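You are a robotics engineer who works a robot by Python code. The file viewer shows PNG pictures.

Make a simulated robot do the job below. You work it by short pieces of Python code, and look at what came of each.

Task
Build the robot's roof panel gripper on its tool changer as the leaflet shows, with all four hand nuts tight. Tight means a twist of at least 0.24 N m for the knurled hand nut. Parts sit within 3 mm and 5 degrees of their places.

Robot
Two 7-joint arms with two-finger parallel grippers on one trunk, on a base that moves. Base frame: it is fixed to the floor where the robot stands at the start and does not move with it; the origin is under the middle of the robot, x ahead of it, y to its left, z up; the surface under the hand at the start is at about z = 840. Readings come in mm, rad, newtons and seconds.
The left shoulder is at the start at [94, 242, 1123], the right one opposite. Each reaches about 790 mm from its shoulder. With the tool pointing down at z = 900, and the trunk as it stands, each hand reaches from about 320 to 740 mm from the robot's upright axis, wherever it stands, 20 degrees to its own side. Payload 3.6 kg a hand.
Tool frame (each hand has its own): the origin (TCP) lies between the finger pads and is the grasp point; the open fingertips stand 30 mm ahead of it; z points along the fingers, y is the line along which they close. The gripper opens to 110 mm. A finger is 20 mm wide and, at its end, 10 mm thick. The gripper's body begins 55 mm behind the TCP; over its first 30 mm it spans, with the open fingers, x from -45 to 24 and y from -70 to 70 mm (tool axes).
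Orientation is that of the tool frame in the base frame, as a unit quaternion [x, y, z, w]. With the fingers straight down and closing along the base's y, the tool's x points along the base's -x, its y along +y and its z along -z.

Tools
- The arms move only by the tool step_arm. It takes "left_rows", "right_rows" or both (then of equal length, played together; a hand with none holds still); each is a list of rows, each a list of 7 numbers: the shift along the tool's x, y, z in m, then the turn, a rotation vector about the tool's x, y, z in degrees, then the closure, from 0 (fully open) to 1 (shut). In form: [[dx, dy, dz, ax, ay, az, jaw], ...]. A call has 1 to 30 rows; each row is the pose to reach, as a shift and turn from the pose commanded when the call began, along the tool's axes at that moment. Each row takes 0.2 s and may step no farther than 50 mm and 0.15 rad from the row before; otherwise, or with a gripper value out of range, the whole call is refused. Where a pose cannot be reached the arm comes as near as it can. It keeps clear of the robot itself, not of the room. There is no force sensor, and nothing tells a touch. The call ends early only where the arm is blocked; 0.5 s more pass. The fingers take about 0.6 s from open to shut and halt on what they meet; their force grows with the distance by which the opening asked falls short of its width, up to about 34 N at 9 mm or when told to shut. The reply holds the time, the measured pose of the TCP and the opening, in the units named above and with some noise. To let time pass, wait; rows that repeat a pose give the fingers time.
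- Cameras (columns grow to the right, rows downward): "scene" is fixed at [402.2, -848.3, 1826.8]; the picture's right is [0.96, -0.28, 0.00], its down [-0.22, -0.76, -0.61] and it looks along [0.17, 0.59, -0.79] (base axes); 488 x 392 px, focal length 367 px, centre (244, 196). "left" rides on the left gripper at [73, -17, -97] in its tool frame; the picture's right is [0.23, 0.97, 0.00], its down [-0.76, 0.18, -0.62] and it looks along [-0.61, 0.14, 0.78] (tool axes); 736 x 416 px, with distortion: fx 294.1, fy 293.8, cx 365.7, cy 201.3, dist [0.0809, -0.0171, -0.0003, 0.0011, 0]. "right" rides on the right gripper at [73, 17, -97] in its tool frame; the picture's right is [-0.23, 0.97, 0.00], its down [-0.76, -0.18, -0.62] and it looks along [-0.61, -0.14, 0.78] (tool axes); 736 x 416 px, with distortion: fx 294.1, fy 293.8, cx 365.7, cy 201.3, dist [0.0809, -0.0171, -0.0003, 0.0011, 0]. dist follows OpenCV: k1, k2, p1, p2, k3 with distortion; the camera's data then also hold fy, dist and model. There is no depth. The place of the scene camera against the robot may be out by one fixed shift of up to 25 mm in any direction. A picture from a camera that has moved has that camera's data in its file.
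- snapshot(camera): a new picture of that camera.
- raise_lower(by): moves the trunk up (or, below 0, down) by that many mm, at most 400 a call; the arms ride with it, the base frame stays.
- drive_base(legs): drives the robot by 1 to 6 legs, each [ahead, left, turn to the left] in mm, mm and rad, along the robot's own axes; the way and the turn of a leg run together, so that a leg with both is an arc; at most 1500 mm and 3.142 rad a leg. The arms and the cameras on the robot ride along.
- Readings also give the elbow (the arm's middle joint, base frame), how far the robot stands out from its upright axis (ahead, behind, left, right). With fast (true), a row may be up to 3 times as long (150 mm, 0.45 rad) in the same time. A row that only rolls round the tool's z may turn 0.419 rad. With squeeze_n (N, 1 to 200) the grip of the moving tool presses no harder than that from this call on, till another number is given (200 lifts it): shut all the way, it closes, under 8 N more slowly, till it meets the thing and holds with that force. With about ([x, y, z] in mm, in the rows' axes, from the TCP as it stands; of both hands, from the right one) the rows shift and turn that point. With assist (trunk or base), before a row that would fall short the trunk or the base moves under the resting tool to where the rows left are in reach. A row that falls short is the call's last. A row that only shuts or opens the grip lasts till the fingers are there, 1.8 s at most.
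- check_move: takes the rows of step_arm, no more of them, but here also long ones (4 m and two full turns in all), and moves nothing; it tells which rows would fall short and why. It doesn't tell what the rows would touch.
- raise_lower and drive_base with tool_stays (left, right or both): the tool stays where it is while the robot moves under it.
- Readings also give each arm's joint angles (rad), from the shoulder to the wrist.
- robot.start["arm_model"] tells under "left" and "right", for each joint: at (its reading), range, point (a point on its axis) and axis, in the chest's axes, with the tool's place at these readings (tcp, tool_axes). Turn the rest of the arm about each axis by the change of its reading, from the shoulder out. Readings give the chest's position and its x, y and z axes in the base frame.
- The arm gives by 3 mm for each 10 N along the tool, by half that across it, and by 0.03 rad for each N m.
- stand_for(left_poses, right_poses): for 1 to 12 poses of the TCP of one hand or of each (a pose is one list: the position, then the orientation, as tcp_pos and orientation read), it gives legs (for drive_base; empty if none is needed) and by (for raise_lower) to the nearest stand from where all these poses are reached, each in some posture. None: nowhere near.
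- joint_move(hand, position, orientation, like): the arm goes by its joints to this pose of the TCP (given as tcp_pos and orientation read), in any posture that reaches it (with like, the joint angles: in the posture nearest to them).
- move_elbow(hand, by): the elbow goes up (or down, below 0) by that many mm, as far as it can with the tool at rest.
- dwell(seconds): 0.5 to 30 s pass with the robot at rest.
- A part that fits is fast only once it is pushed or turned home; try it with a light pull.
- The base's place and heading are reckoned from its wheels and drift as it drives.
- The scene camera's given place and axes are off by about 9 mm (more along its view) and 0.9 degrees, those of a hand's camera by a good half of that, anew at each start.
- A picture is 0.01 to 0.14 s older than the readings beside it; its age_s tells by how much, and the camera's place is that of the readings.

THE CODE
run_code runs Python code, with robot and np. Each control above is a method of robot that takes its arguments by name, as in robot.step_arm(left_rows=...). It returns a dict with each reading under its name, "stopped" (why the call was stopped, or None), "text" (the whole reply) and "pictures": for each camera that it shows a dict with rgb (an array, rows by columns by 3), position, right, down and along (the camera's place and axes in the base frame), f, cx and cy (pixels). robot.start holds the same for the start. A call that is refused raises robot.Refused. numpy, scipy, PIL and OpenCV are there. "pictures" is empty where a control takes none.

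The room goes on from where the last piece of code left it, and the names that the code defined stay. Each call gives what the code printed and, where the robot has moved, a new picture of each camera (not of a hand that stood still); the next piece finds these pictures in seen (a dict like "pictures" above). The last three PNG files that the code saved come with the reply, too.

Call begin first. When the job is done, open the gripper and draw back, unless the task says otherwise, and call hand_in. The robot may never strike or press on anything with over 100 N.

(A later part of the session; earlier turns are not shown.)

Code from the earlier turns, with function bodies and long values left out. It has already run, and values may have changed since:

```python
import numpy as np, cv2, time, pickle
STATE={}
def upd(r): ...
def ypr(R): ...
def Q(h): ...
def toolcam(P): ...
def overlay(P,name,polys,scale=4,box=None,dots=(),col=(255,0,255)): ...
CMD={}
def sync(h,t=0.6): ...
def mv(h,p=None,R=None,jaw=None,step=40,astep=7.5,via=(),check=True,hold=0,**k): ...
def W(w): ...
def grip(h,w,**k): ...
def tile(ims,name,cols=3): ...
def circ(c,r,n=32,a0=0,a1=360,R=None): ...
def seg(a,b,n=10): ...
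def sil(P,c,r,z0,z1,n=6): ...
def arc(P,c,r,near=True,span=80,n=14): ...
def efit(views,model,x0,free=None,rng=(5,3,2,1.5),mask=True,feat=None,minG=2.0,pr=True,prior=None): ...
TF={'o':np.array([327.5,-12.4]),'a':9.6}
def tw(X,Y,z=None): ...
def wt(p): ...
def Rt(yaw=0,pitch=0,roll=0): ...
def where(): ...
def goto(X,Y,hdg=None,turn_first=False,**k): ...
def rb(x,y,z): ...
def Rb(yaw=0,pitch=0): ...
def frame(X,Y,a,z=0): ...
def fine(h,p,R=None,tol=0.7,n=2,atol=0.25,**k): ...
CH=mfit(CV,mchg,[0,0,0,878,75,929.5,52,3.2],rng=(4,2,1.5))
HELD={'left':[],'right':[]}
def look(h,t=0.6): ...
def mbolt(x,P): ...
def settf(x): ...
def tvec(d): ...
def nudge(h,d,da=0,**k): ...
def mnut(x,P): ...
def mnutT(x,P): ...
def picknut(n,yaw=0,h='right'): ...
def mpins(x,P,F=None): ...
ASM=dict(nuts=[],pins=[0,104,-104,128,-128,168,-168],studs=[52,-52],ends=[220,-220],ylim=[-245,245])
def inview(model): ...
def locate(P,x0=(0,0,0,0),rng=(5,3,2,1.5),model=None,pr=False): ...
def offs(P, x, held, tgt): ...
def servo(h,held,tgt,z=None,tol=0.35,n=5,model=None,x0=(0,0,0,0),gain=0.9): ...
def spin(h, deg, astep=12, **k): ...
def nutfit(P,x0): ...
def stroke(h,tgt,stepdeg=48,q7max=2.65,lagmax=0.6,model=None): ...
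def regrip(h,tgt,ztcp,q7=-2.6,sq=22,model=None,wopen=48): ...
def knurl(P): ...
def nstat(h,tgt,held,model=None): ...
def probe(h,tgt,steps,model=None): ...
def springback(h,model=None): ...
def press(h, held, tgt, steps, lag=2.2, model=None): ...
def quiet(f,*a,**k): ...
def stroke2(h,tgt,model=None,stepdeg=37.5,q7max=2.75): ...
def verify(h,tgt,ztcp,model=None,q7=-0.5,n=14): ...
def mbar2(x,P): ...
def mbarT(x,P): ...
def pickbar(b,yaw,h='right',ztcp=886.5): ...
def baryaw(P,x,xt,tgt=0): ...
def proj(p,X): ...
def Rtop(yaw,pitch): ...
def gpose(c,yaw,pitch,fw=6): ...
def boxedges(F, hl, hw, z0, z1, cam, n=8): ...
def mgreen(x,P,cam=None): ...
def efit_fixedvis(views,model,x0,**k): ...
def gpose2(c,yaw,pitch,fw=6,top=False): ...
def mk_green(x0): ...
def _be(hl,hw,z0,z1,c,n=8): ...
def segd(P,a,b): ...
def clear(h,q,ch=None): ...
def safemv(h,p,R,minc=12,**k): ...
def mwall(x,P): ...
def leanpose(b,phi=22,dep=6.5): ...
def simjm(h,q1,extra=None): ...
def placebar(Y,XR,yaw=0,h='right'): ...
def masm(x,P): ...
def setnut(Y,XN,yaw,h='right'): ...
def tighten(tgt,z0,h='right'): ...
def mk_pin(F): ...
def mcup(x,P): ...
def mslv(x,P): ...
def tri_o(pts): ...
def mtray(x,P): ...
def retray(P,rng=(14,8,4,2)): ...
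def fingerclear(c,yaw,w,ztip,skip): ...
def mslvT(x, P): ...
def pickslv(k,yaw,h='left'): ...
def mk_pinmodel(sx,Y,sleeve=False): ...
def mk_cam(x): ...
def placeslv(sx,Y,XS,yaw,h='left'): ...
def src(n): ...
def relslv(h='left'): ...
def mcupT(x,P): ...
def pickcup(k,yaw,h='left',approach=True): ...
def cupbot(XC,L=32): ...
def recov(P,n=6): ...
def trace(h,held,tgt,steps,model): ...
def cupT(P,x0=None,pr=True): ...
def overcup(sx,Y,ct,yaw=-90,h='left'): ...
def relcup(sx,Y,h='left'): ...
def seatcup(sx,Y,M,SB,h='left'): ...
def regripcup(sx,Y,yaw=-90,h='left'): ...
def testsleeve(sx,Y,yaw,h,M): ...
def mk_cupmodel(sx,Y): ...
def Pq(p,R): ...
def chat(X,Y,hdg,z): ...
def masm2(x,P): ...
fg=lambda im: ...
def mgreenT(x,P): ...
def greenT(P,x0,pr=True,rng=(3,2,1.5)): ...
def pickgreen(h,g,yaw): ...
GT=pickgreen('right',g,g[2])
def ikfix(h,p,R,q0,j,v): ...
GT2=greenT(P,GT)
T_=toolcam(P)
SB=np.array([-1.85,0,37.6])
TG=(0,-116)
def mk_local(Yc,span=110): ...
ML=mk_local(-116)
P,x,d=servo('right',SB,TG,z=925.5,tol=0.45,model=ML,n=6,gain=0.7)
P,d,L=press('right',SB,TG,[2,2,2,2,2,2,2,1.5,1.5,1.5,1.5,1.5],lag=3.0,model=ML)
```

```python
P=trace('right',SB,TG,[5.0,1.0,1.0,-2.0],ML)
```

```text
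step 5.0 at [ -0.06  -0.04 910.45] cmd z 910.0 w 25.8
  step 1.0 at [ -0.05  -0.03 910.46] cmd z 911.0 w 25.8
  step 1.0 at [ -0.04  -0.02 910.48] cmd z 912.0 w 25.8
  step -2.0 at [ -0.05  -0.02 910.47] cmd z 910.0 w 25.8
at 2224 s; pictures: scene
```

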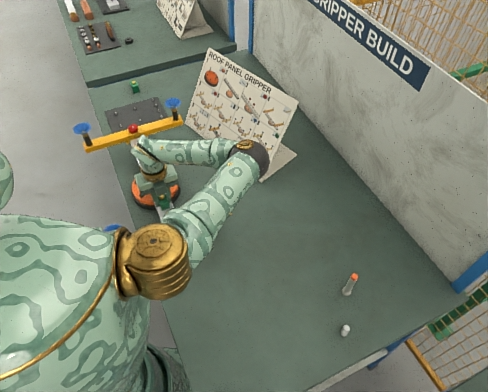

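```python
grip('right',48); HELD['right']=[]; nudge('right',[0,0,75],step=15); P=sync('right'); P['occ']=[]
ASM['pins']=[0,104,128,168,-168]
x=locate(P,model=masm2,pr=True); g=efit([P],mk_green([0,-116,90]),[x[0],x[1]-116,90,943.5,21.8,13,910],free=[0,1,2,3],rng=(3,2)); overlay(P,'a.png',mk_green([0,-116,90])(g,P),2)
mv('right',tw(0,-130,1130),Rt(270)); mv('right',rb(350,-320,1160),Rb(120),jaw=W(110)); where()
goto(-450,-465,70); goto(-450,-465,-15); goto(-450,230,-15)
```

```text
fit [ 1.22 -1.32  0.1   1.16] n 141 / 698 mad 0.22 px
fit [   1.36 -117.6    89.87  943.56   21.8    13.    910.  ] n 56 / 56 mad 0.23 px
base T [-309.8 -466. ] hdg 69.8 chest z 1258.0
  left T [-480.6  -52.5 1197.4] ypr [-20.5  -0.    0.1] w 110.0 q [ 1.94  1.24 -1.39  2.25  2.81 -2.35  0.36] elbow T [-750. -121. 1298.]
  right T [ 110.4 -249.3 1159.1] ypr [-170.5   -0.2   -0.4] w 110.3 q [ 2.    1.3  -1.61  2.23 -2.08  2.16  1.25] elbow T [ 245. -499. 1289.]
base T [-454.9 -469.4] hdg 70.2 chest z 1258.1
  left T [-622.   -53.9 1197.2] ypr [-20.3  -0.    0. ] w 110.0 q [ 1.94  1.24 -1.39  2.25  2.81 -2.35  0.36] elbow T [-889. -125. 1298.]
  right T [ -32.4 -249.6 1158.2] ypr [-170.    -0.2   -0.3] w 110.3 q [ 2.    1.3  -1.61  2.23 -2.08  2.16  1.24] elbow T [ 105. -500. 1294.]
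base T [-447.8 -461.3] hdg -15.4 chest z 1257.1
  left T [ -49.9 -261.6 1197.5] ypr [-105.9    0.2    0. ] w 110.0 q [ 1.94  1.24 -1.39  2.25  2.81 -2.35  0.36] elbow T [-138.   -1. 1298.]
  right T [-197.9 -865.8 1159. ] ypr [104.4  -0.2  -0.4] w 110.3 q [ 2.    1.3  -1.61  2.23 -2.08  2.16  1.24] elbow T [ -438. -1022.  1292.]
base T [-445.2  241.8] hdg -14.8 chest z 1258.4
  left T [ -52.   447.7 1196.8] ypr [-105.2    0.2    0. ] w 110.0 q [ 1.94  1.24 -1.39  2.25  2.81 -2.35  0.36] elbow T [-148.  706. 1297.]
  right T [-192.6 -158.4 1159.2] ypr [105.1  -0.1  -0.2] w 110.3 q [ 2.    1.3  -1.61  2.23 -2.08  2.16  1.24] elbow T [-429. -316. 1294.]
at 2246 s; pictures: scene, right, left, a.png
```

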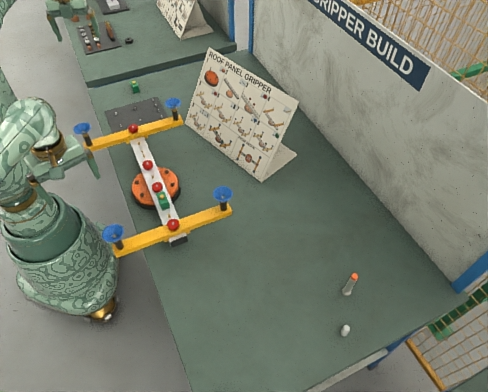

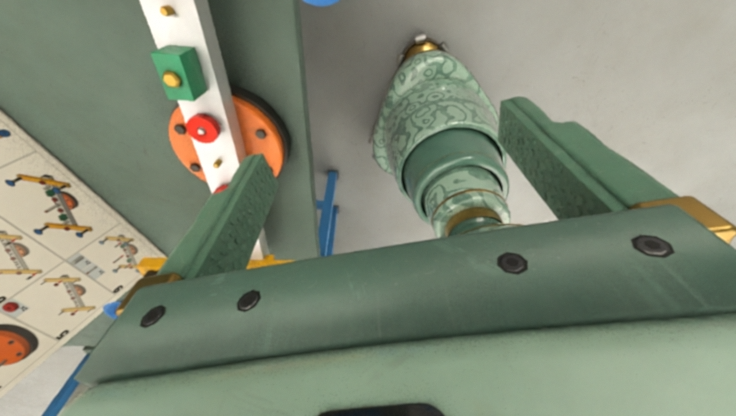

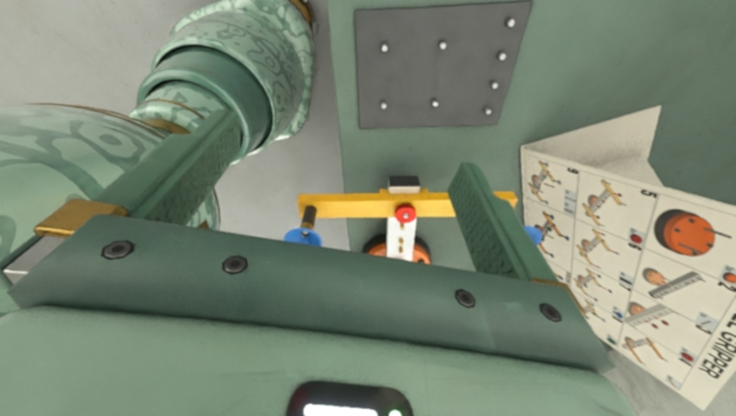

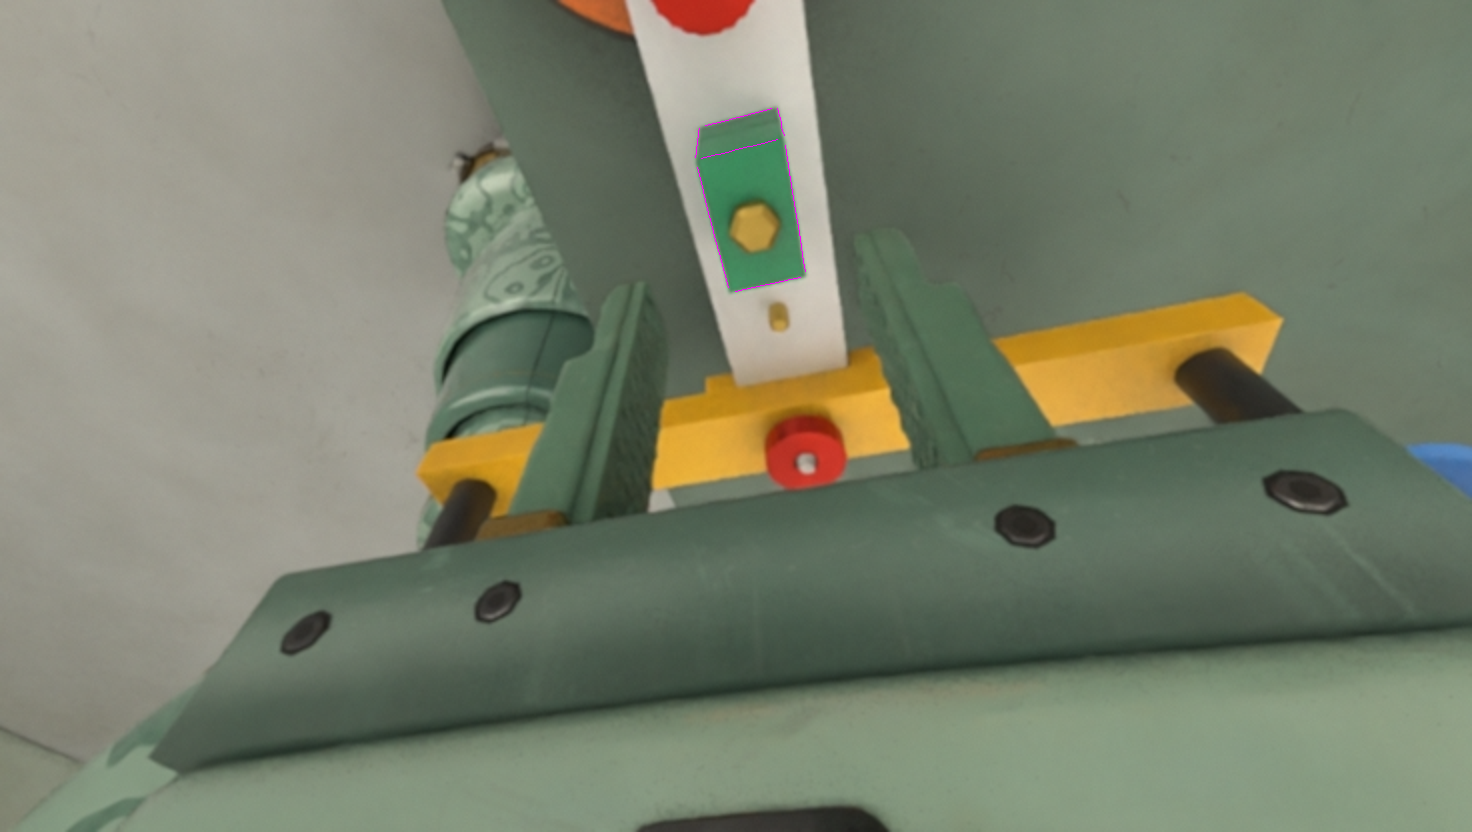

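```python
P=look('right'); x=locate(P,rng=(20,12,6,3,2),model=masm2,pr=True); overlay(P,'b.png',masm2(x,P),2); settf(x); sync('left'); sync('right')
mv('left',tw(70,575,1060),Rt(-85),jaw=W(50)); mv('left',tw(78,575,1000),Rt(-85)); P1=look('left'); where()
g0=np.array([81,569,90,873.3,21.8,13,840]); MG=mk_green(g0)
g=efit([P1],MG,g0,free=[0,1],rng=(14,8),feat=fg); g=efit([P1],MG,g,free=[0,1,2],rng=(5,3,2)); overlay(P1,'a.png',MG(g,P1),2)
```

```text
fit [ 5.87 -9.32 -0.91  0.58] n 209 / 698 mad 0.34 px
TF {'o': array([339.123, -32.286]), 'a': np.float64(6.018058278560383)}
base T [-455.1  243.8] hdg -13.9 chest z 1258.4
  left T [ 79.9 573.3 999.1] ypr [-85.1  -0.1   0.2] w 49.5 q [ 1.35  1.27 -1.39  1.67  2.01 -1.76 -0.31] elbow T [-168.  720. 1224.]
  right T [-196.1 -152.2 1159.2] ypr [106.   -0.1  -0.2] w 110.3 q [ 2.    1.3  -1.61  2.23 -2.08  2.16  1.24] elbow T [-430. -314. 1294.]
fit [ 78.43 572.85  90.   873.3   21.8   13.   840.  ] n 56 / 56 mad 0.32 px
fit [ 78.65 572.99  90.66 873.3   21.8   13.   840.  ] n 56 / 56 mad 0.38 px
at 2251 s; pictures: scene, left, b.png, a.png
```

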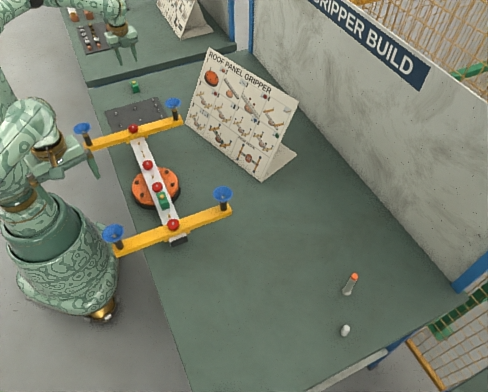

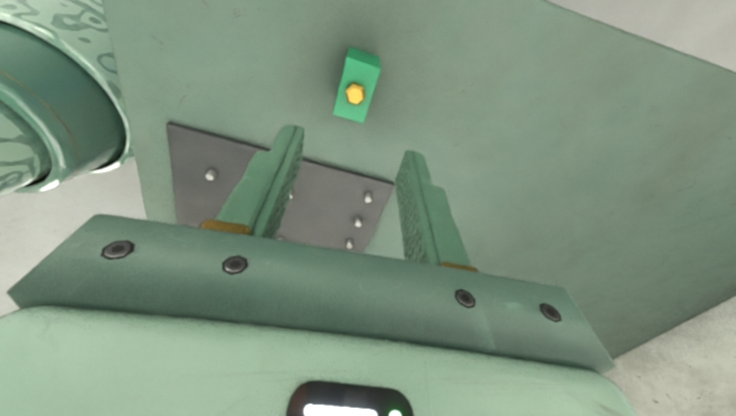

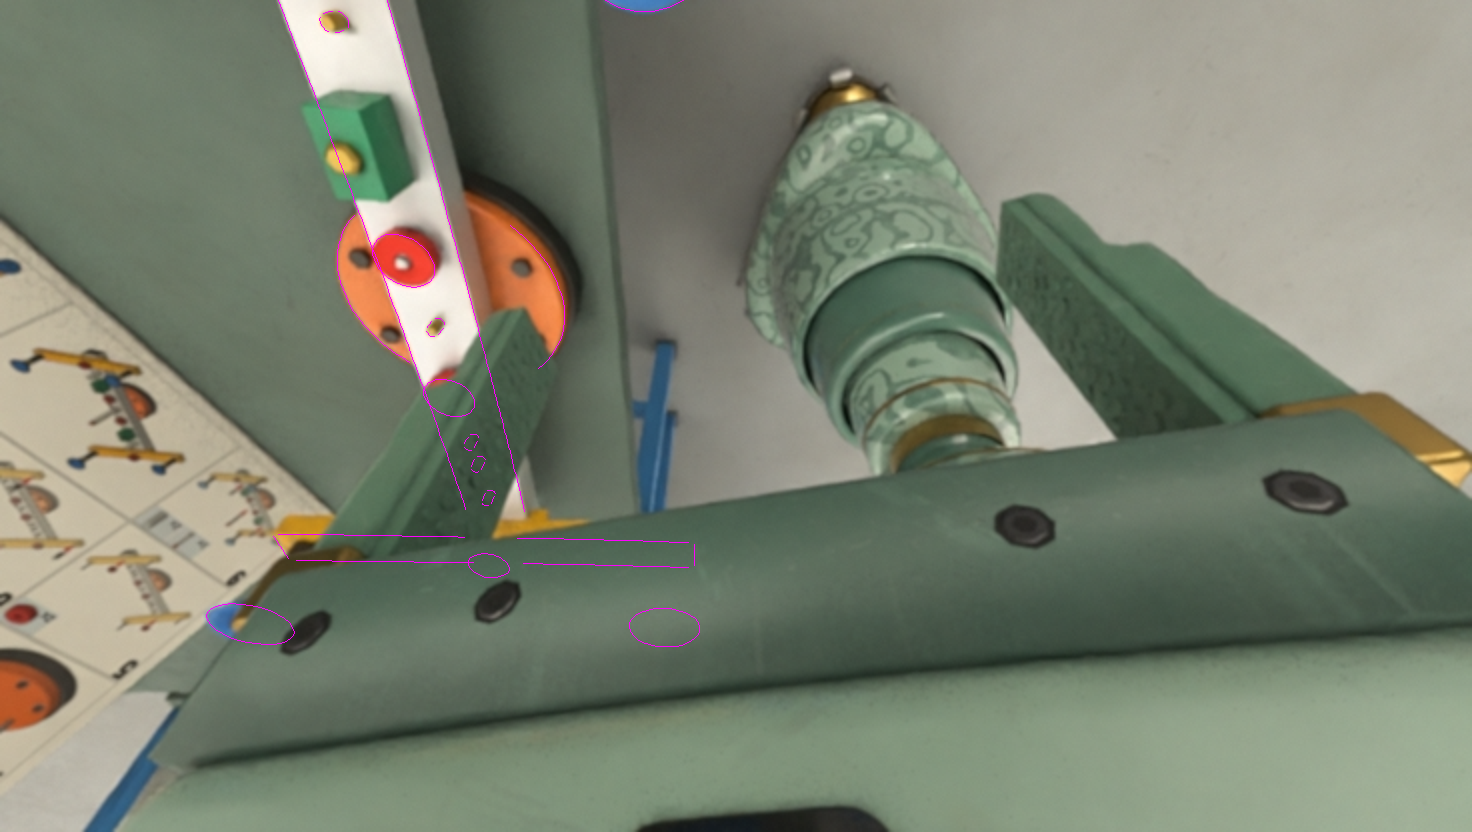

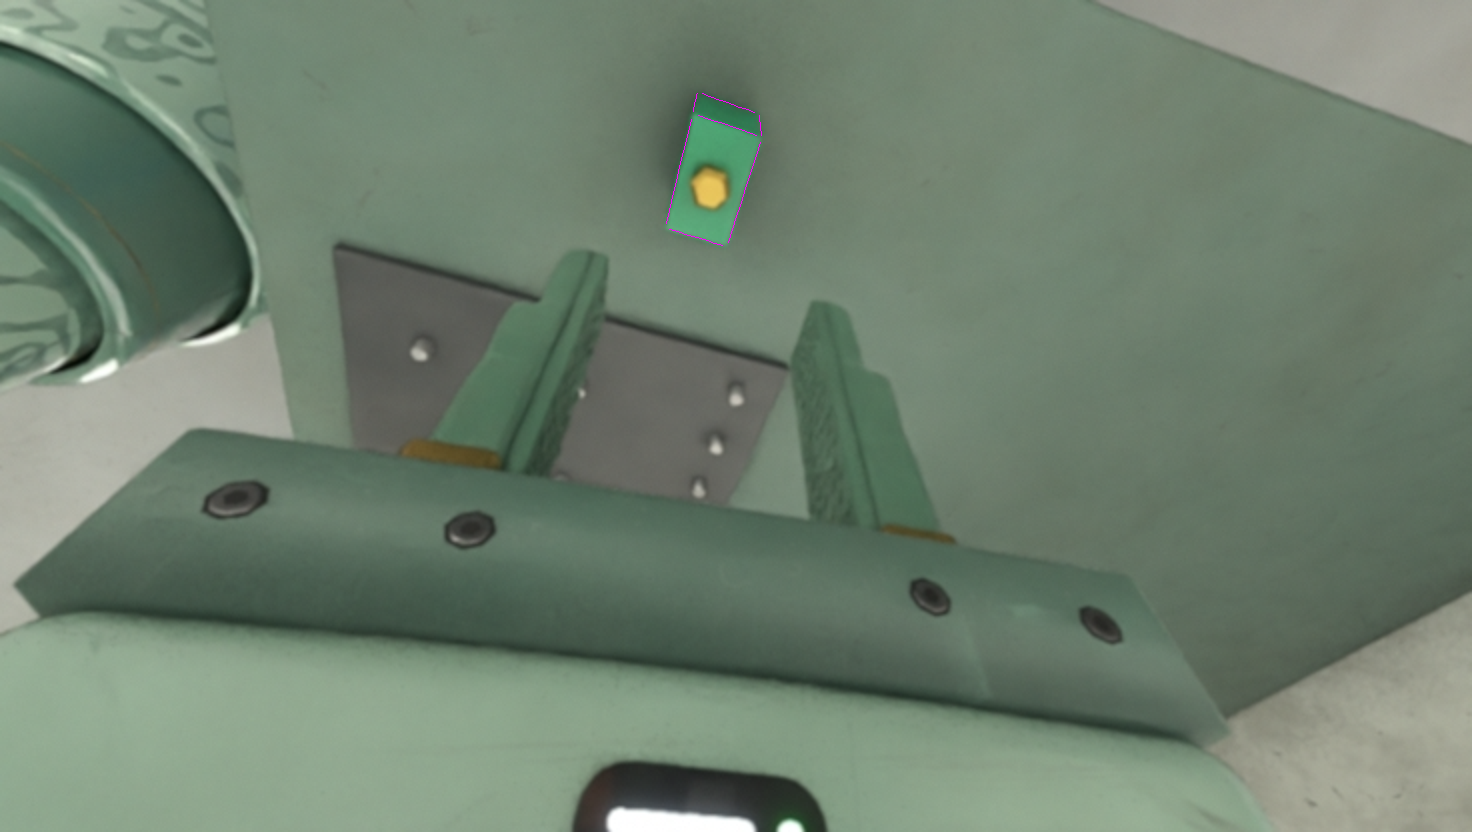

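```python
mv('left',tw(g[0],g[1],945),Rt(g[2]-180),step=20); P=sync('left'); P['occ']=[]; g=efit([P],MG,g,free=[0,1,2],rng=(3,2))
GT=pickgreen('left',g,g[2]-180); where()
```

```text
fit [ 78.02 573.01  90.53 873.3   21.8   13.   840.  ] n 56 / 56 mad 0.28 px
  off [-3.3   2.09] part [ 78.1 573.1  89.8] tcp z 910.5
  off [ 0.29 -0.89] part [ 77.9 573.   90.4] tcp z 912.8
  off [ 0.24 -0.8 ] part [ 78.  573.1  90.4] tcp z 912.9
  off [ 2.21 -3.58] part [ 77.8 572.5  89.8] tcp z 877.2
  off [0.43 0.38] part [ 78.4 572.8  90. ] tcp z 877.1
w 25.7
z 4.415945782286485 ypr [-83.288  -0.338  -0.05 ]
fit [ 2.76 -0.08  3.61  1.06  0.31 -0.02] n 53 / 84 mad 0.22 px
fit [ 2.72 -0.04  3.53  0.94  0.83 -0.09] n 54 / 84 mad 0.32 px
base T [-455.1  243.8] hdg -13.9 chest z 1259.0
  left T [ 79.8 568.4 927.1] ypr [-89.3  -0.3   0. ] w 25.7 q [ 1.21  1.21 -1.43  1.59  1.85 -1.54 -0.47] elbow T [-160.  709. 1203.]
  right T [-196.  -152.1 1159.2] ypr [106.   -0.1  -0.2] w 110.3 q [ 2.    1.3  -1.61  2.23 -2.08  2.16  1.24] elbow T [-430. -314. 1294.]
at 2263 s; pictures: scene, left, a.png
```

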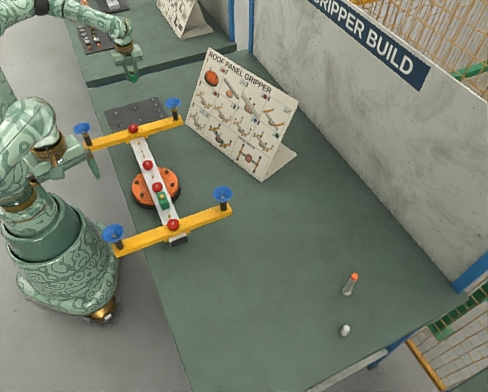

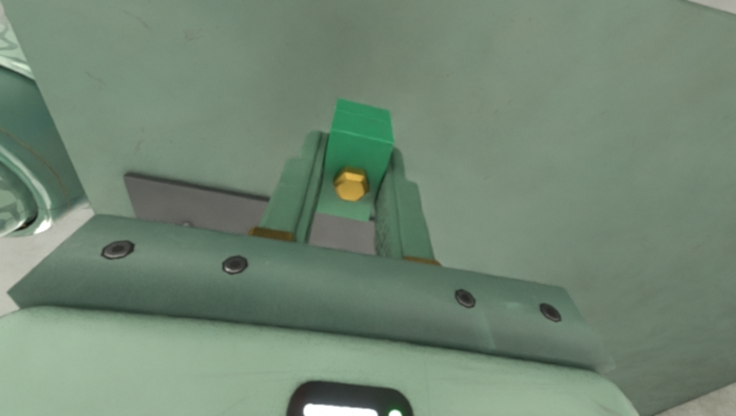

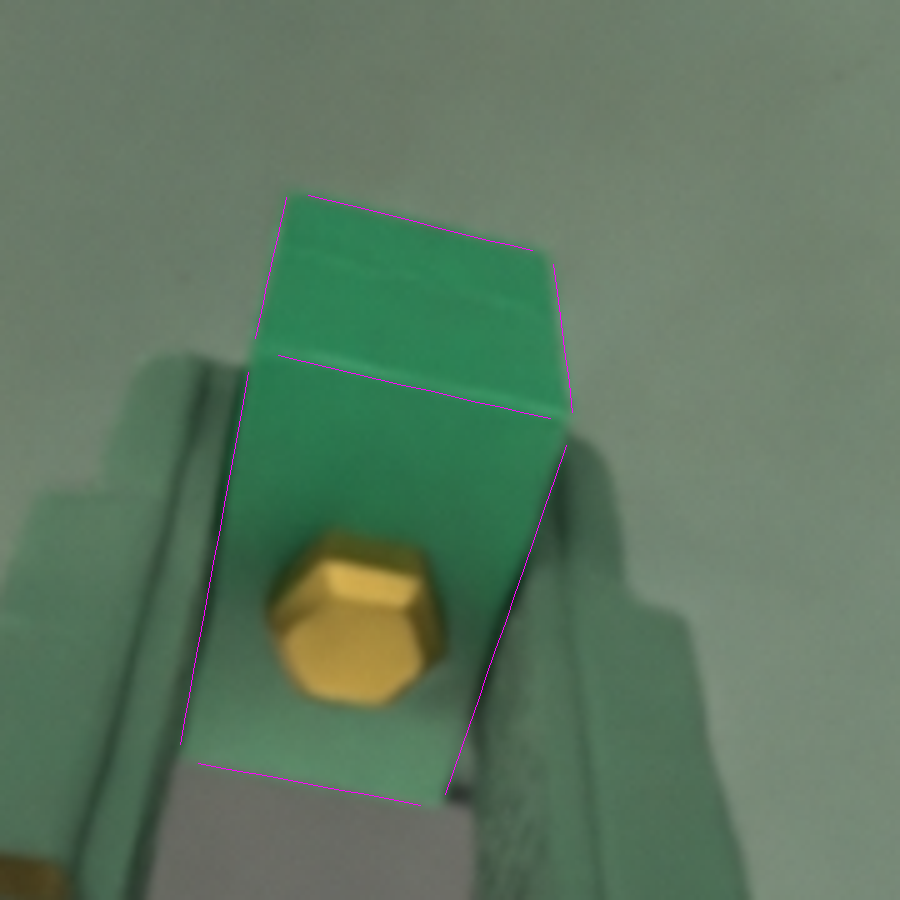

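```python
sync('left'); mv('left',tw(78,565,1090),Rt(-90)); goto(-450,100)
mv('left',tw(0,135,1090),Rt(-90)); mv('left',tw(0,130,1020),Rt(-90),step=25)
P=look('left'); x=locate(P,rng=(16,10,6,3,2),model=masm2,pr=True); overlay(P,'a.png',masm2(x,P),2); GT2=greenT(P,GT); where()
```

```text
base T [-453.3   99. ] hdg -13.7 chest z 1258.8
  left T [  83.4  422.3 1089.5] ypr [-90.1  -0.    0. ] w 25.7 q [ 1.53  1.28 -1.34  1.71  2.25 -2.07 -0.2 ] elbow T [-159.  574. 1252.]
  right T [-190.1 -294.8 1160.6] ypr [106.   -0.1  -0.2] w 110.3 q [ 2.    1.3  -1.61  2.23 -2.08  2.16  1.24] elbow T [-425. -457. 1293.]
fit [-1.06 -0.52 -0.01 -0.04] n 89 / 698 mad 0.38 px
fit [2.54 0.02 4.02 0.92 0.56 0.03] n 53 / 84 mad 0.15 px
base T [-453.4   98.9] hdg -13.7 chest z 1260.0
  left T [  -1.8  130.  1019.5] ypr [-90.1  -0.    0. ] w 25.7 q [ 1.5   0.63 -1.52  1.91  2.04 -1.91  0.55] elbow T [ -49.  417. 1215.]
  right T [-189.2 -295.4 1159.5] ypr [106.   -0.1  -0.2] w 110.3 q [ 2.    1.3  -1.61  2.23 -2.08  2.16  1.24] elbow T [-425. -457. 1293.]
at 2272 s; pictures: scene, right, left, a.png
```

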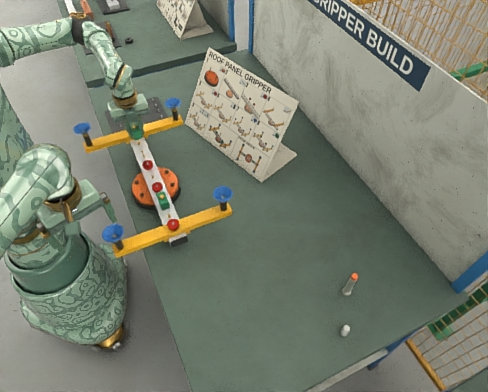

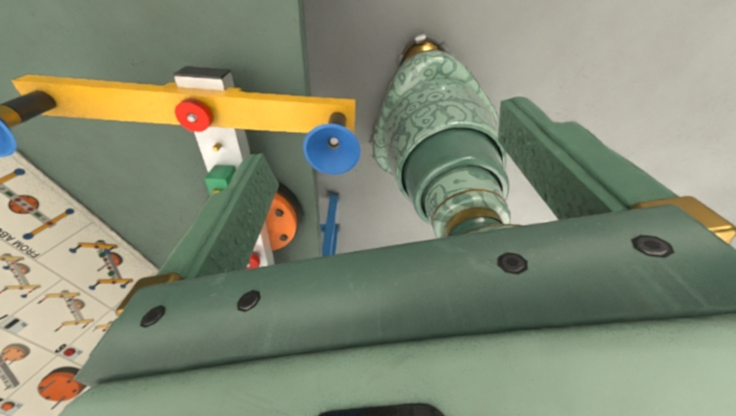

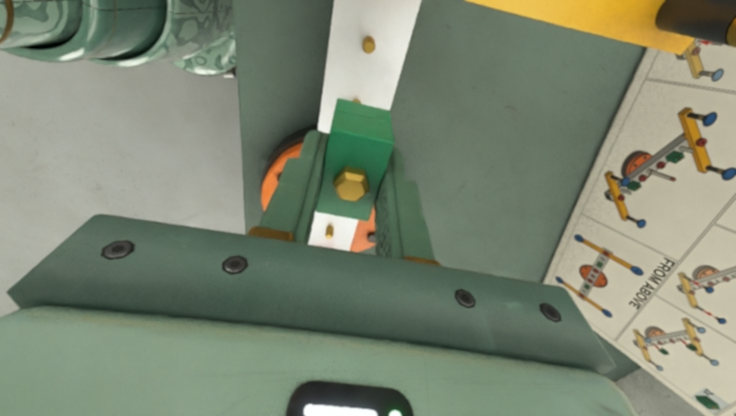

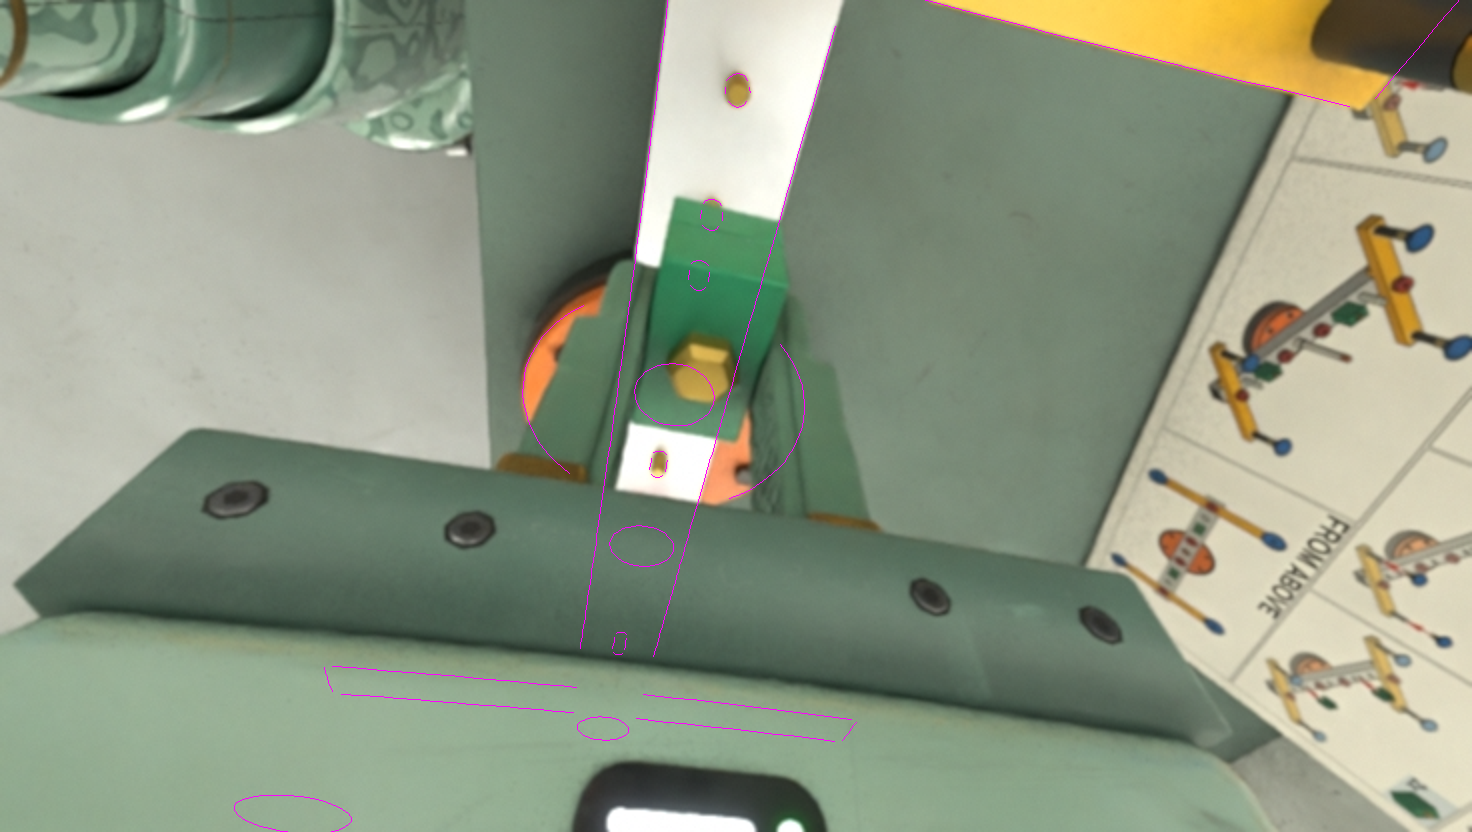

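```python
settf(x); CMD['left']=P['tool']; SB=np.array([3.15,0,37.2]); TG=(0,116); ML=mk_local(116)
fine('left',tw(0,116-3.15,928+SB[2]),Rt(-90),step=15,n=1,tol=1.5)
P,x,d=servo('left',SB,TG,z=925.5,tol=0.45,model=ML,n=6,gain=0.75); locate(P,model=ML,pr=True); overlay(P,'b.png',ML(x,P),2); print(ypr(P['tool'][1])-[TF['a']+x[2],0,0])
assert np.hypot(*d[:2])<0.9
P,d,L=press('left',SB,TG,[2,2,2,2,2,2,2,1.5,1.5,1.5,1.5,1.5],lag=2.8,model=ML); overlay(P,'a.png',[],3,(230,0,530,260))
```

```text
TF {'o': array([338.125, -32.913]), 'a': np.float64(6.0062933036233845)}
  off [  0.63  -0.39 928.96] asm [0.6  0.93 0.03 0.64]
  off [  0.35  -0.27 925.23] asm [ 1.89 -0.11 -0.03 -0.53]
fit [ 1.89 -0.11 -0.03 -0.53] n 130 / 468 mad 0.19 px
[-89.621  -0.078   0.044]
  at [  0.24  -0.2  923.9 ] behind 0.7 tilt [ 0.09 -0.15  0.37] asm [0.5 0.9 0.  0.2]
  at [  0.04  -0.07 921.91] behind 0.7 tilt [ 0.09 -0.09  0.32] asm [ 1.1  0.4 -0.1 -0.3]
  at [  0.39  -0.26 919.3 ] behind 0.1 tilt [ 0.07 -0.06  0.3 ] asm [ 0.8  0.4 -0.   0.6]
  at [  0.33  -0.22 916.91] behind -0.4 tilt [ 0.04 -0.04  0.32] asm [ 1.1  0.8 -0.   0.5]
  at [  0.44   0.54 913.99] behind -0.9 tilt [-0.01 -0.04  0.43] asm [ 1.7 -0.2  0.   1.3]
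  at [  0.45   0.59 913.11] behind 1.1 tilt [-0.05  0.06  0.42] asm [ 0.9  0.   0.  -0. ]
  at [  0.45   0.6  910.96] behind 1.0 tilt [0.   0.05 0.44] asm [ 1.7  0.1  0.  -0.1]
  at [  0.44   0.61 909.23] behind 0.7 tilt [0.04 0.03 0.35] asm [ 1.8 -0.3 -0.  -0.1]
  at [  0.15   0.29 909.34] behind 1.6 tilt [ 0.13 -0.    0.34] asm [ 1.8 -0.3 -0.  -0.1]
  at [  0.18   0.29 909.38] behind 3.1 tilt [ 0.12 -0.06  0.33] asm [ 1.8 -0.3 -0.  -0.2]
at 2287 s; pictures: scene, left, b.png, a.png
```

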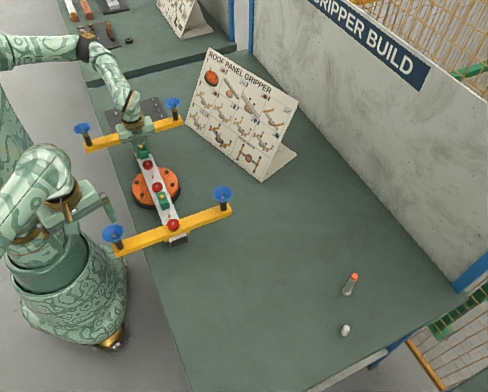

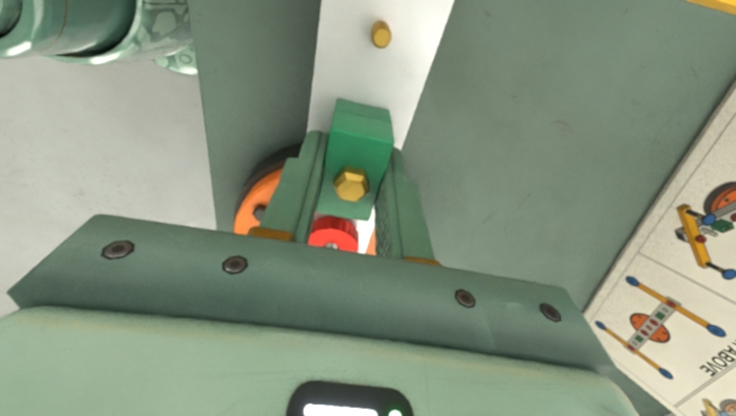

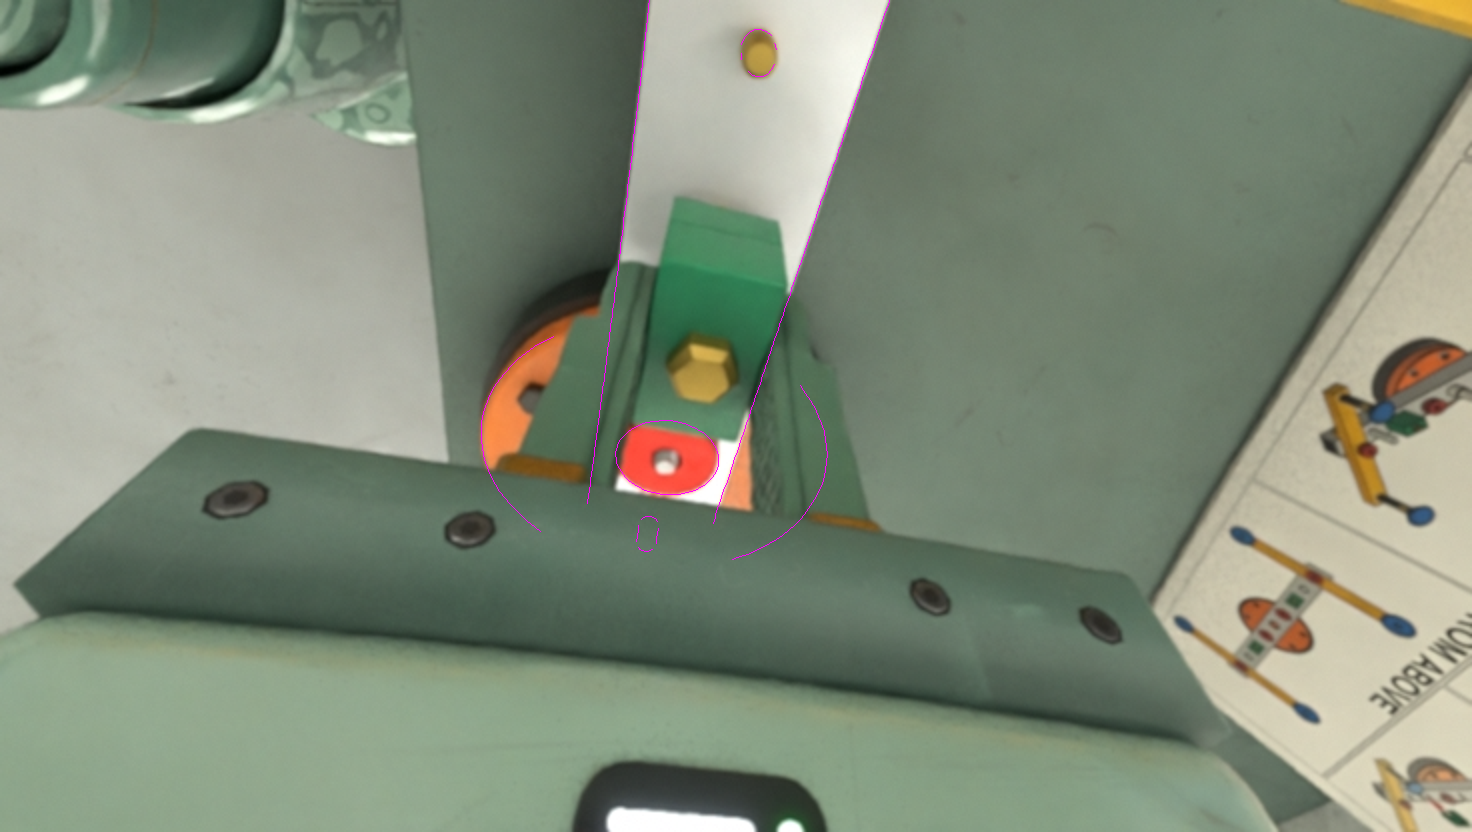

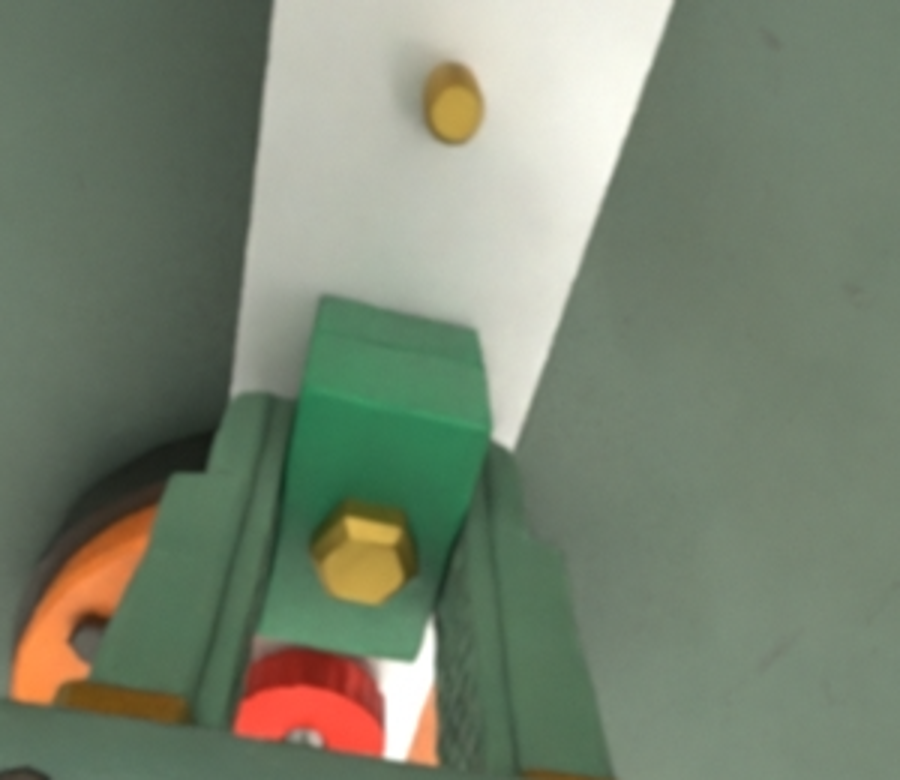

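```python
P=trace('left',SB,TG,[-1.5,4.1,1.0,1.0],ML); d2=offs(P,locate(P,model=ML),SB,TG); P=trace('left',SB,TG,[-2.0],ML)
assert d2[2]<909.9
grip('left',48); HELD['left']=[]; nudge('left',[0,0,75],step=15); P=sync('left'); P['occ']=[]
ASM['pins']=[0,168,-168]
x=locate(P,model=masm2,pr=True); g=efit([P],mk_green([0,116,90]),[x[0],x[1]+116,90,943.5,21.8,13,910],free=[0,1,2,3],rng=(3,2)); overlay(P,'a.png',mk_green([0,116,90])(g,P),2)
```

```text
step -1.5 at [  0.2    0.26 909.36] cmd z 904.5 w 25.7
  step 4.1 at [  0.21   0.22 909.34] cmd z 908.6 w 25.7
  step 1.0 at [  0.21   0.19 909.32] cmd z 909.6 w 25.7
  step 1.0 at [  0.2    0.24 909.35] cmd z 910.6 w 25.7
  step -2.0 at [  0.21   0.23 909.35] cmd z 908.6 w 25.7
fit [ 0.58 -0.02 -0.06  0.18] n 164 / 654 mad 0.34 px
fit [  0.67 116.11  89.93 943.18  21.8   13.   910.  ] n 56 / 56 mad 0.31 px
at 2295 s; pictures: scene, left, a.png
```

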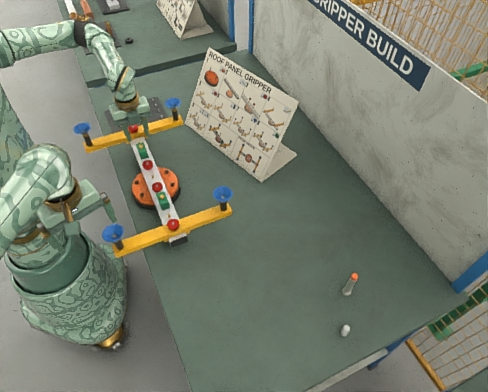

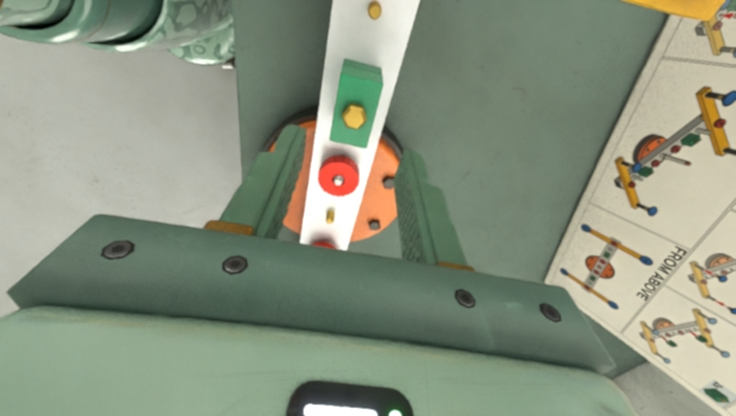

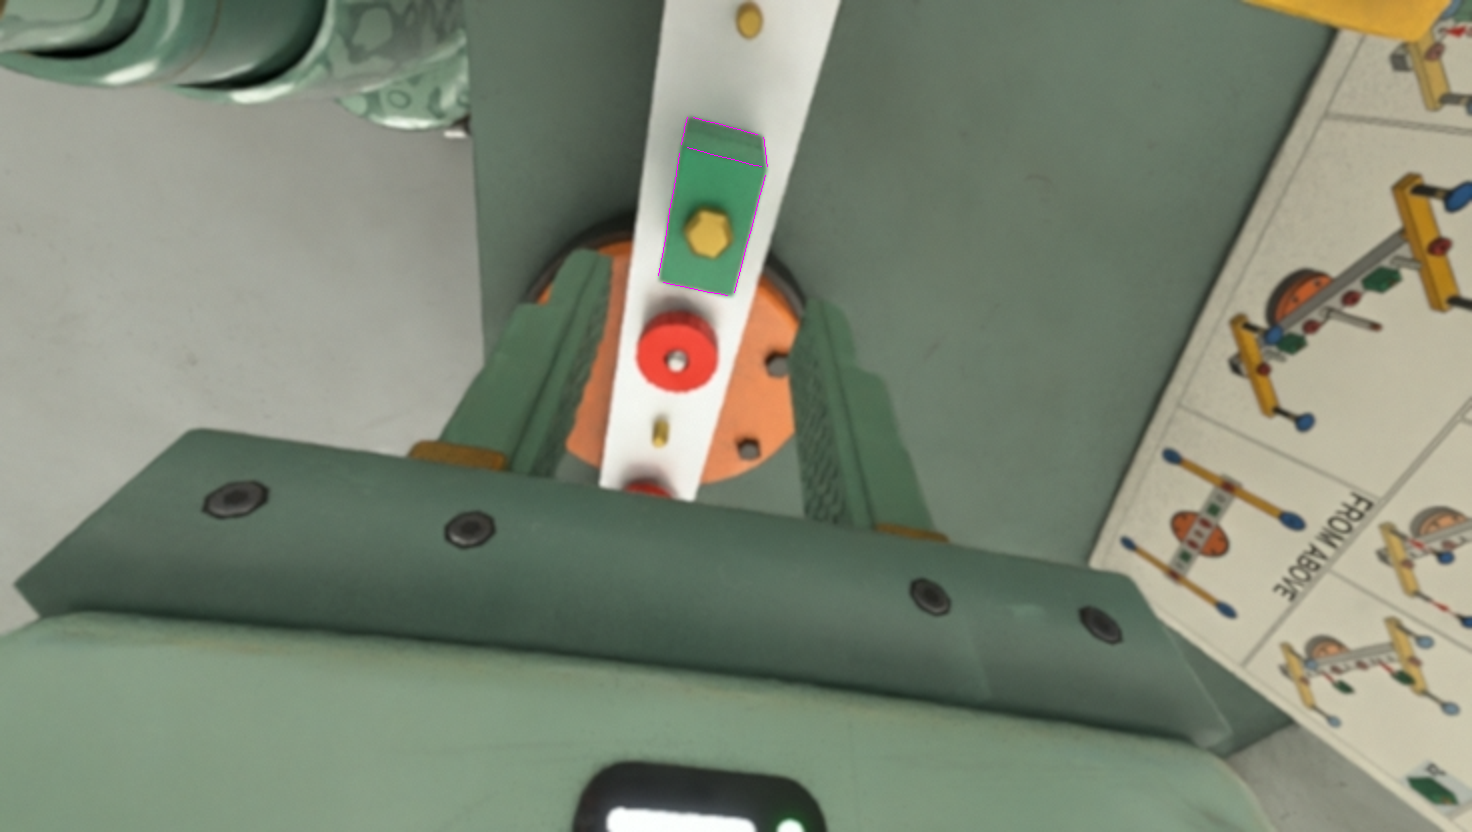

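```python
mv('left',tw(0,140,1130),Rt(-90)); mv('left',rb(330,300,1190),Rb(-90),jaw=W(110))
goto(-450,-440,-15); goto(-450,-440,58); goto(-365,-440,58)
P=look('right'); x=locate(P,rng=(20,12,6,3,2),model=masm2,pr=True); overlay(P,'a.png',masm2(x,P),2)
```

```text
base T [-448.6 -453.2] hdg -14.8 chest z 1255.5
  left T [ -52.5 -249.9 1189.1] ypr [-104.8   -0.3   -0.2] w 109.5 q [ 1.98  1.23 -1.45  2.26  2.77 -2.31  0.36] elbow T [-143.   12. 1296.]
  right T [-194.2 -850.1 1157.9] ypr [105.   -0.1  -0.3] w 110.3 q [ 2.01  1.3  -1.6   2.23 -2.08  2.17  1.24] elbow T [ -432. -1009.  1292.]
base T [-451.  -441.2] hdg 59.9 chest z 1255.3
  left T [-537.4   -3.  1188.6] ypr [-30.4  -0.4   0. ] w 109.5 q [ 1.98  1.23 -1.45  2.26  2.77 -2.31  0.36] elbow T [-815.  -19. 1297.]
  right T [   3.1 -300.  1159.7] ypr [-180.5   -0.1   -0.3] w 110.3 q [ 2.01  1.3  -1.6   2.23 -2.08  2.17  1.24] elbow T [  92. -571. 1290.]
base T [-366.2 -436.6] hdg 57.9 chest z 1254.7
  left T [-436.8    0.1 1189.6] ypr [-32.1  -0.2  -0.2] w 109.5 q [ 1.98  1.23 -1.45  2.26  2.77 -2.31  0.36] elbow T [-714.   -7. 1299.]
  right T [  94.5 -314.3 1158.4] ypr [-182.3   -0.1   -0.2] w 110.3 q [ 2.01  1.3  -1.6   2.23 -2.08  2.17  1.24] elbow T [ 173. -586. 1291.]
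fit [ 0.84 -3.64  0.17  0.53] n 475 / 654 mad 0.44 px
at 2310 s; pictures: scene, right, left, a.png
```

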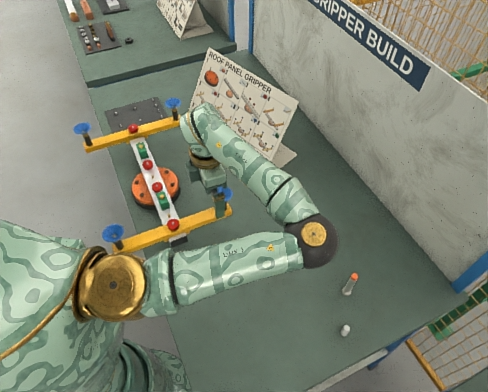

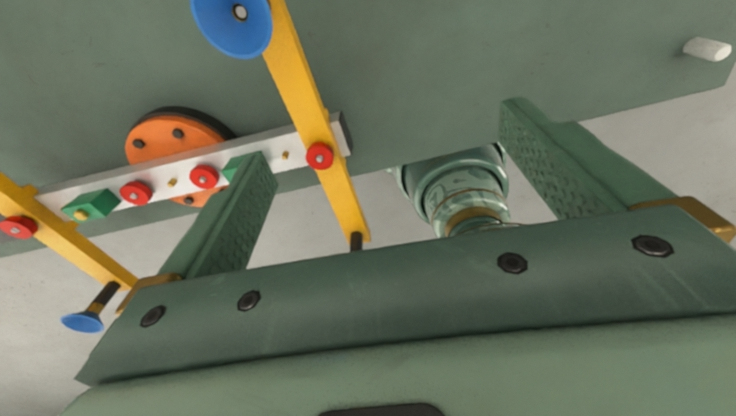

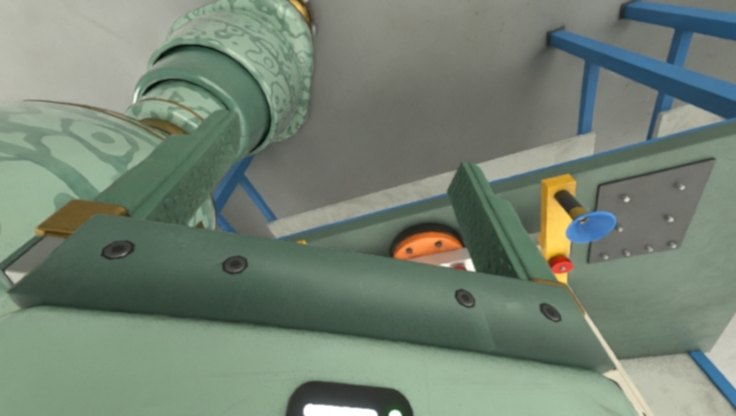

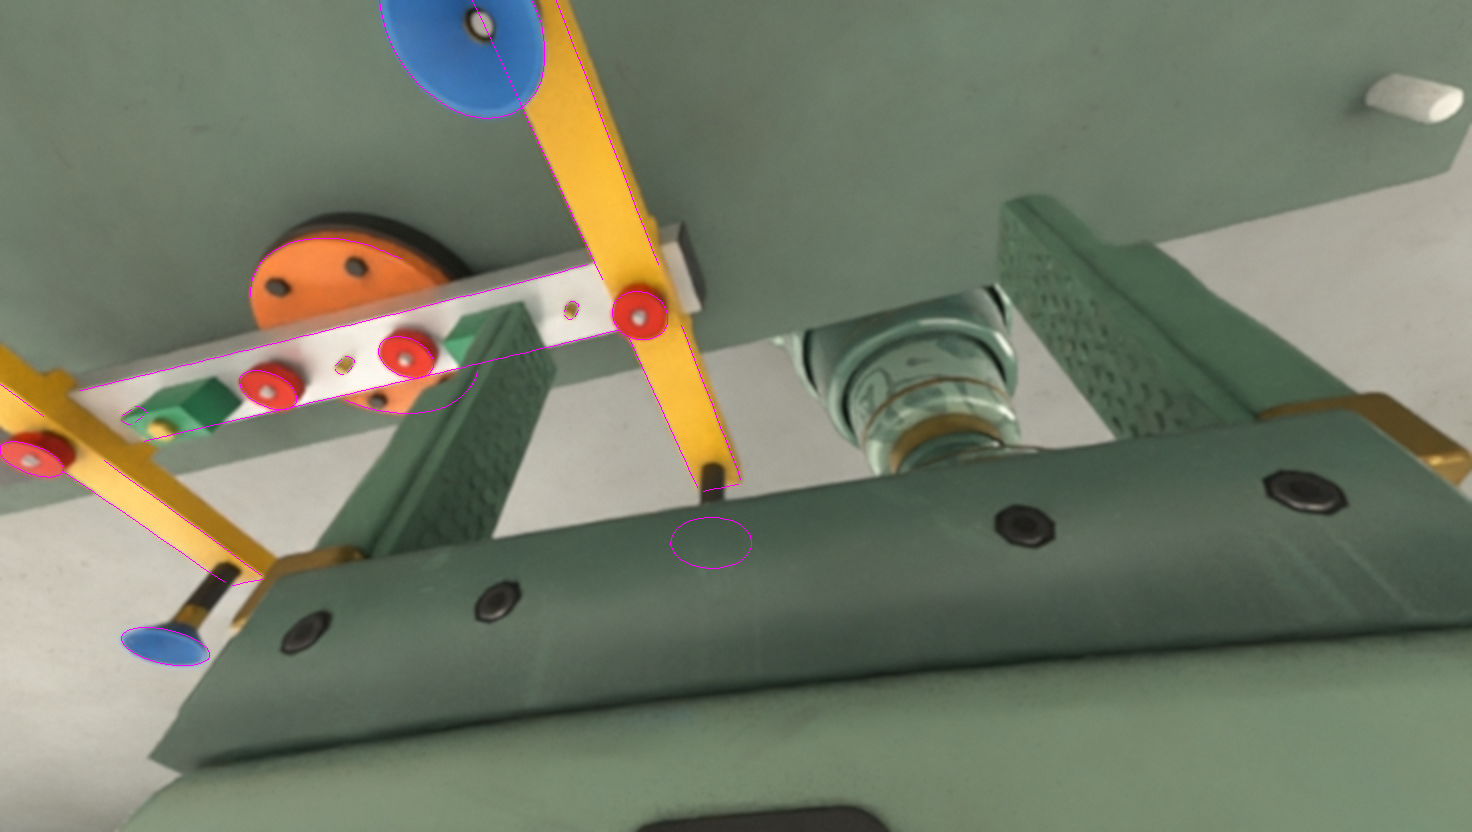

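```python
settf(x); sync('right')
mv('right',tw(250,-420,1110),Rt(230)); mv('right',tw(330,-500,1060),Rt(270)); SV=[look('right')]; where()
mv('right',tw(400,-590,1060),Rt(200)); SV.append(look('right')); where()
overlay(SV[0],'a.png',[],2); overlay(SV[1],'b.png',[],2)
```

```text
TF {'o': array([339.343, -36.449]), 'a': np.float64(6.176439294699137)}
base T [-368.3 -431.8] hdg 57.8 chest z 1252.5
  left T [-437.6    5.1 1189.6] ypr [-32.4  -0.2  -0.2] w 109.5 q [ 1.99  1.23 -1.45  2.26  2.79 -2.32  0.36] elbow T [-713.   -1. 1295.]
  right T [ 328.6 -503.6 1059.6] ypr [-90.   -0.1   0.2] w 110.3 q [ 1.77  1.74 -1.66  1.6  -2.22  1.93 -1.33] elbow T [ 119. -703. 1246.]
base T [-368.3 -431.8] hdg 57.8 chest z 1250.0
  left T [-437.5    5.  1189.7] ypr [-32.3  -0.2  -0.2] w 109.5 q [ 2.04  1.23 -1.49  2.26  2.79 -2.3   0.35] elbow T [-714.   -2. 1298.]
  right T [ 398.2 -590.1 1059.1] ypr [-160.    -0.5   -0. ] w 110.3 q [ 1.76  1.71 -1.63  1.16 -2.22  1.92 -0.51] elbow T [ 128. -696. 1246.]
at 2318 s; pictures: scene, right, a.png, b.png
```

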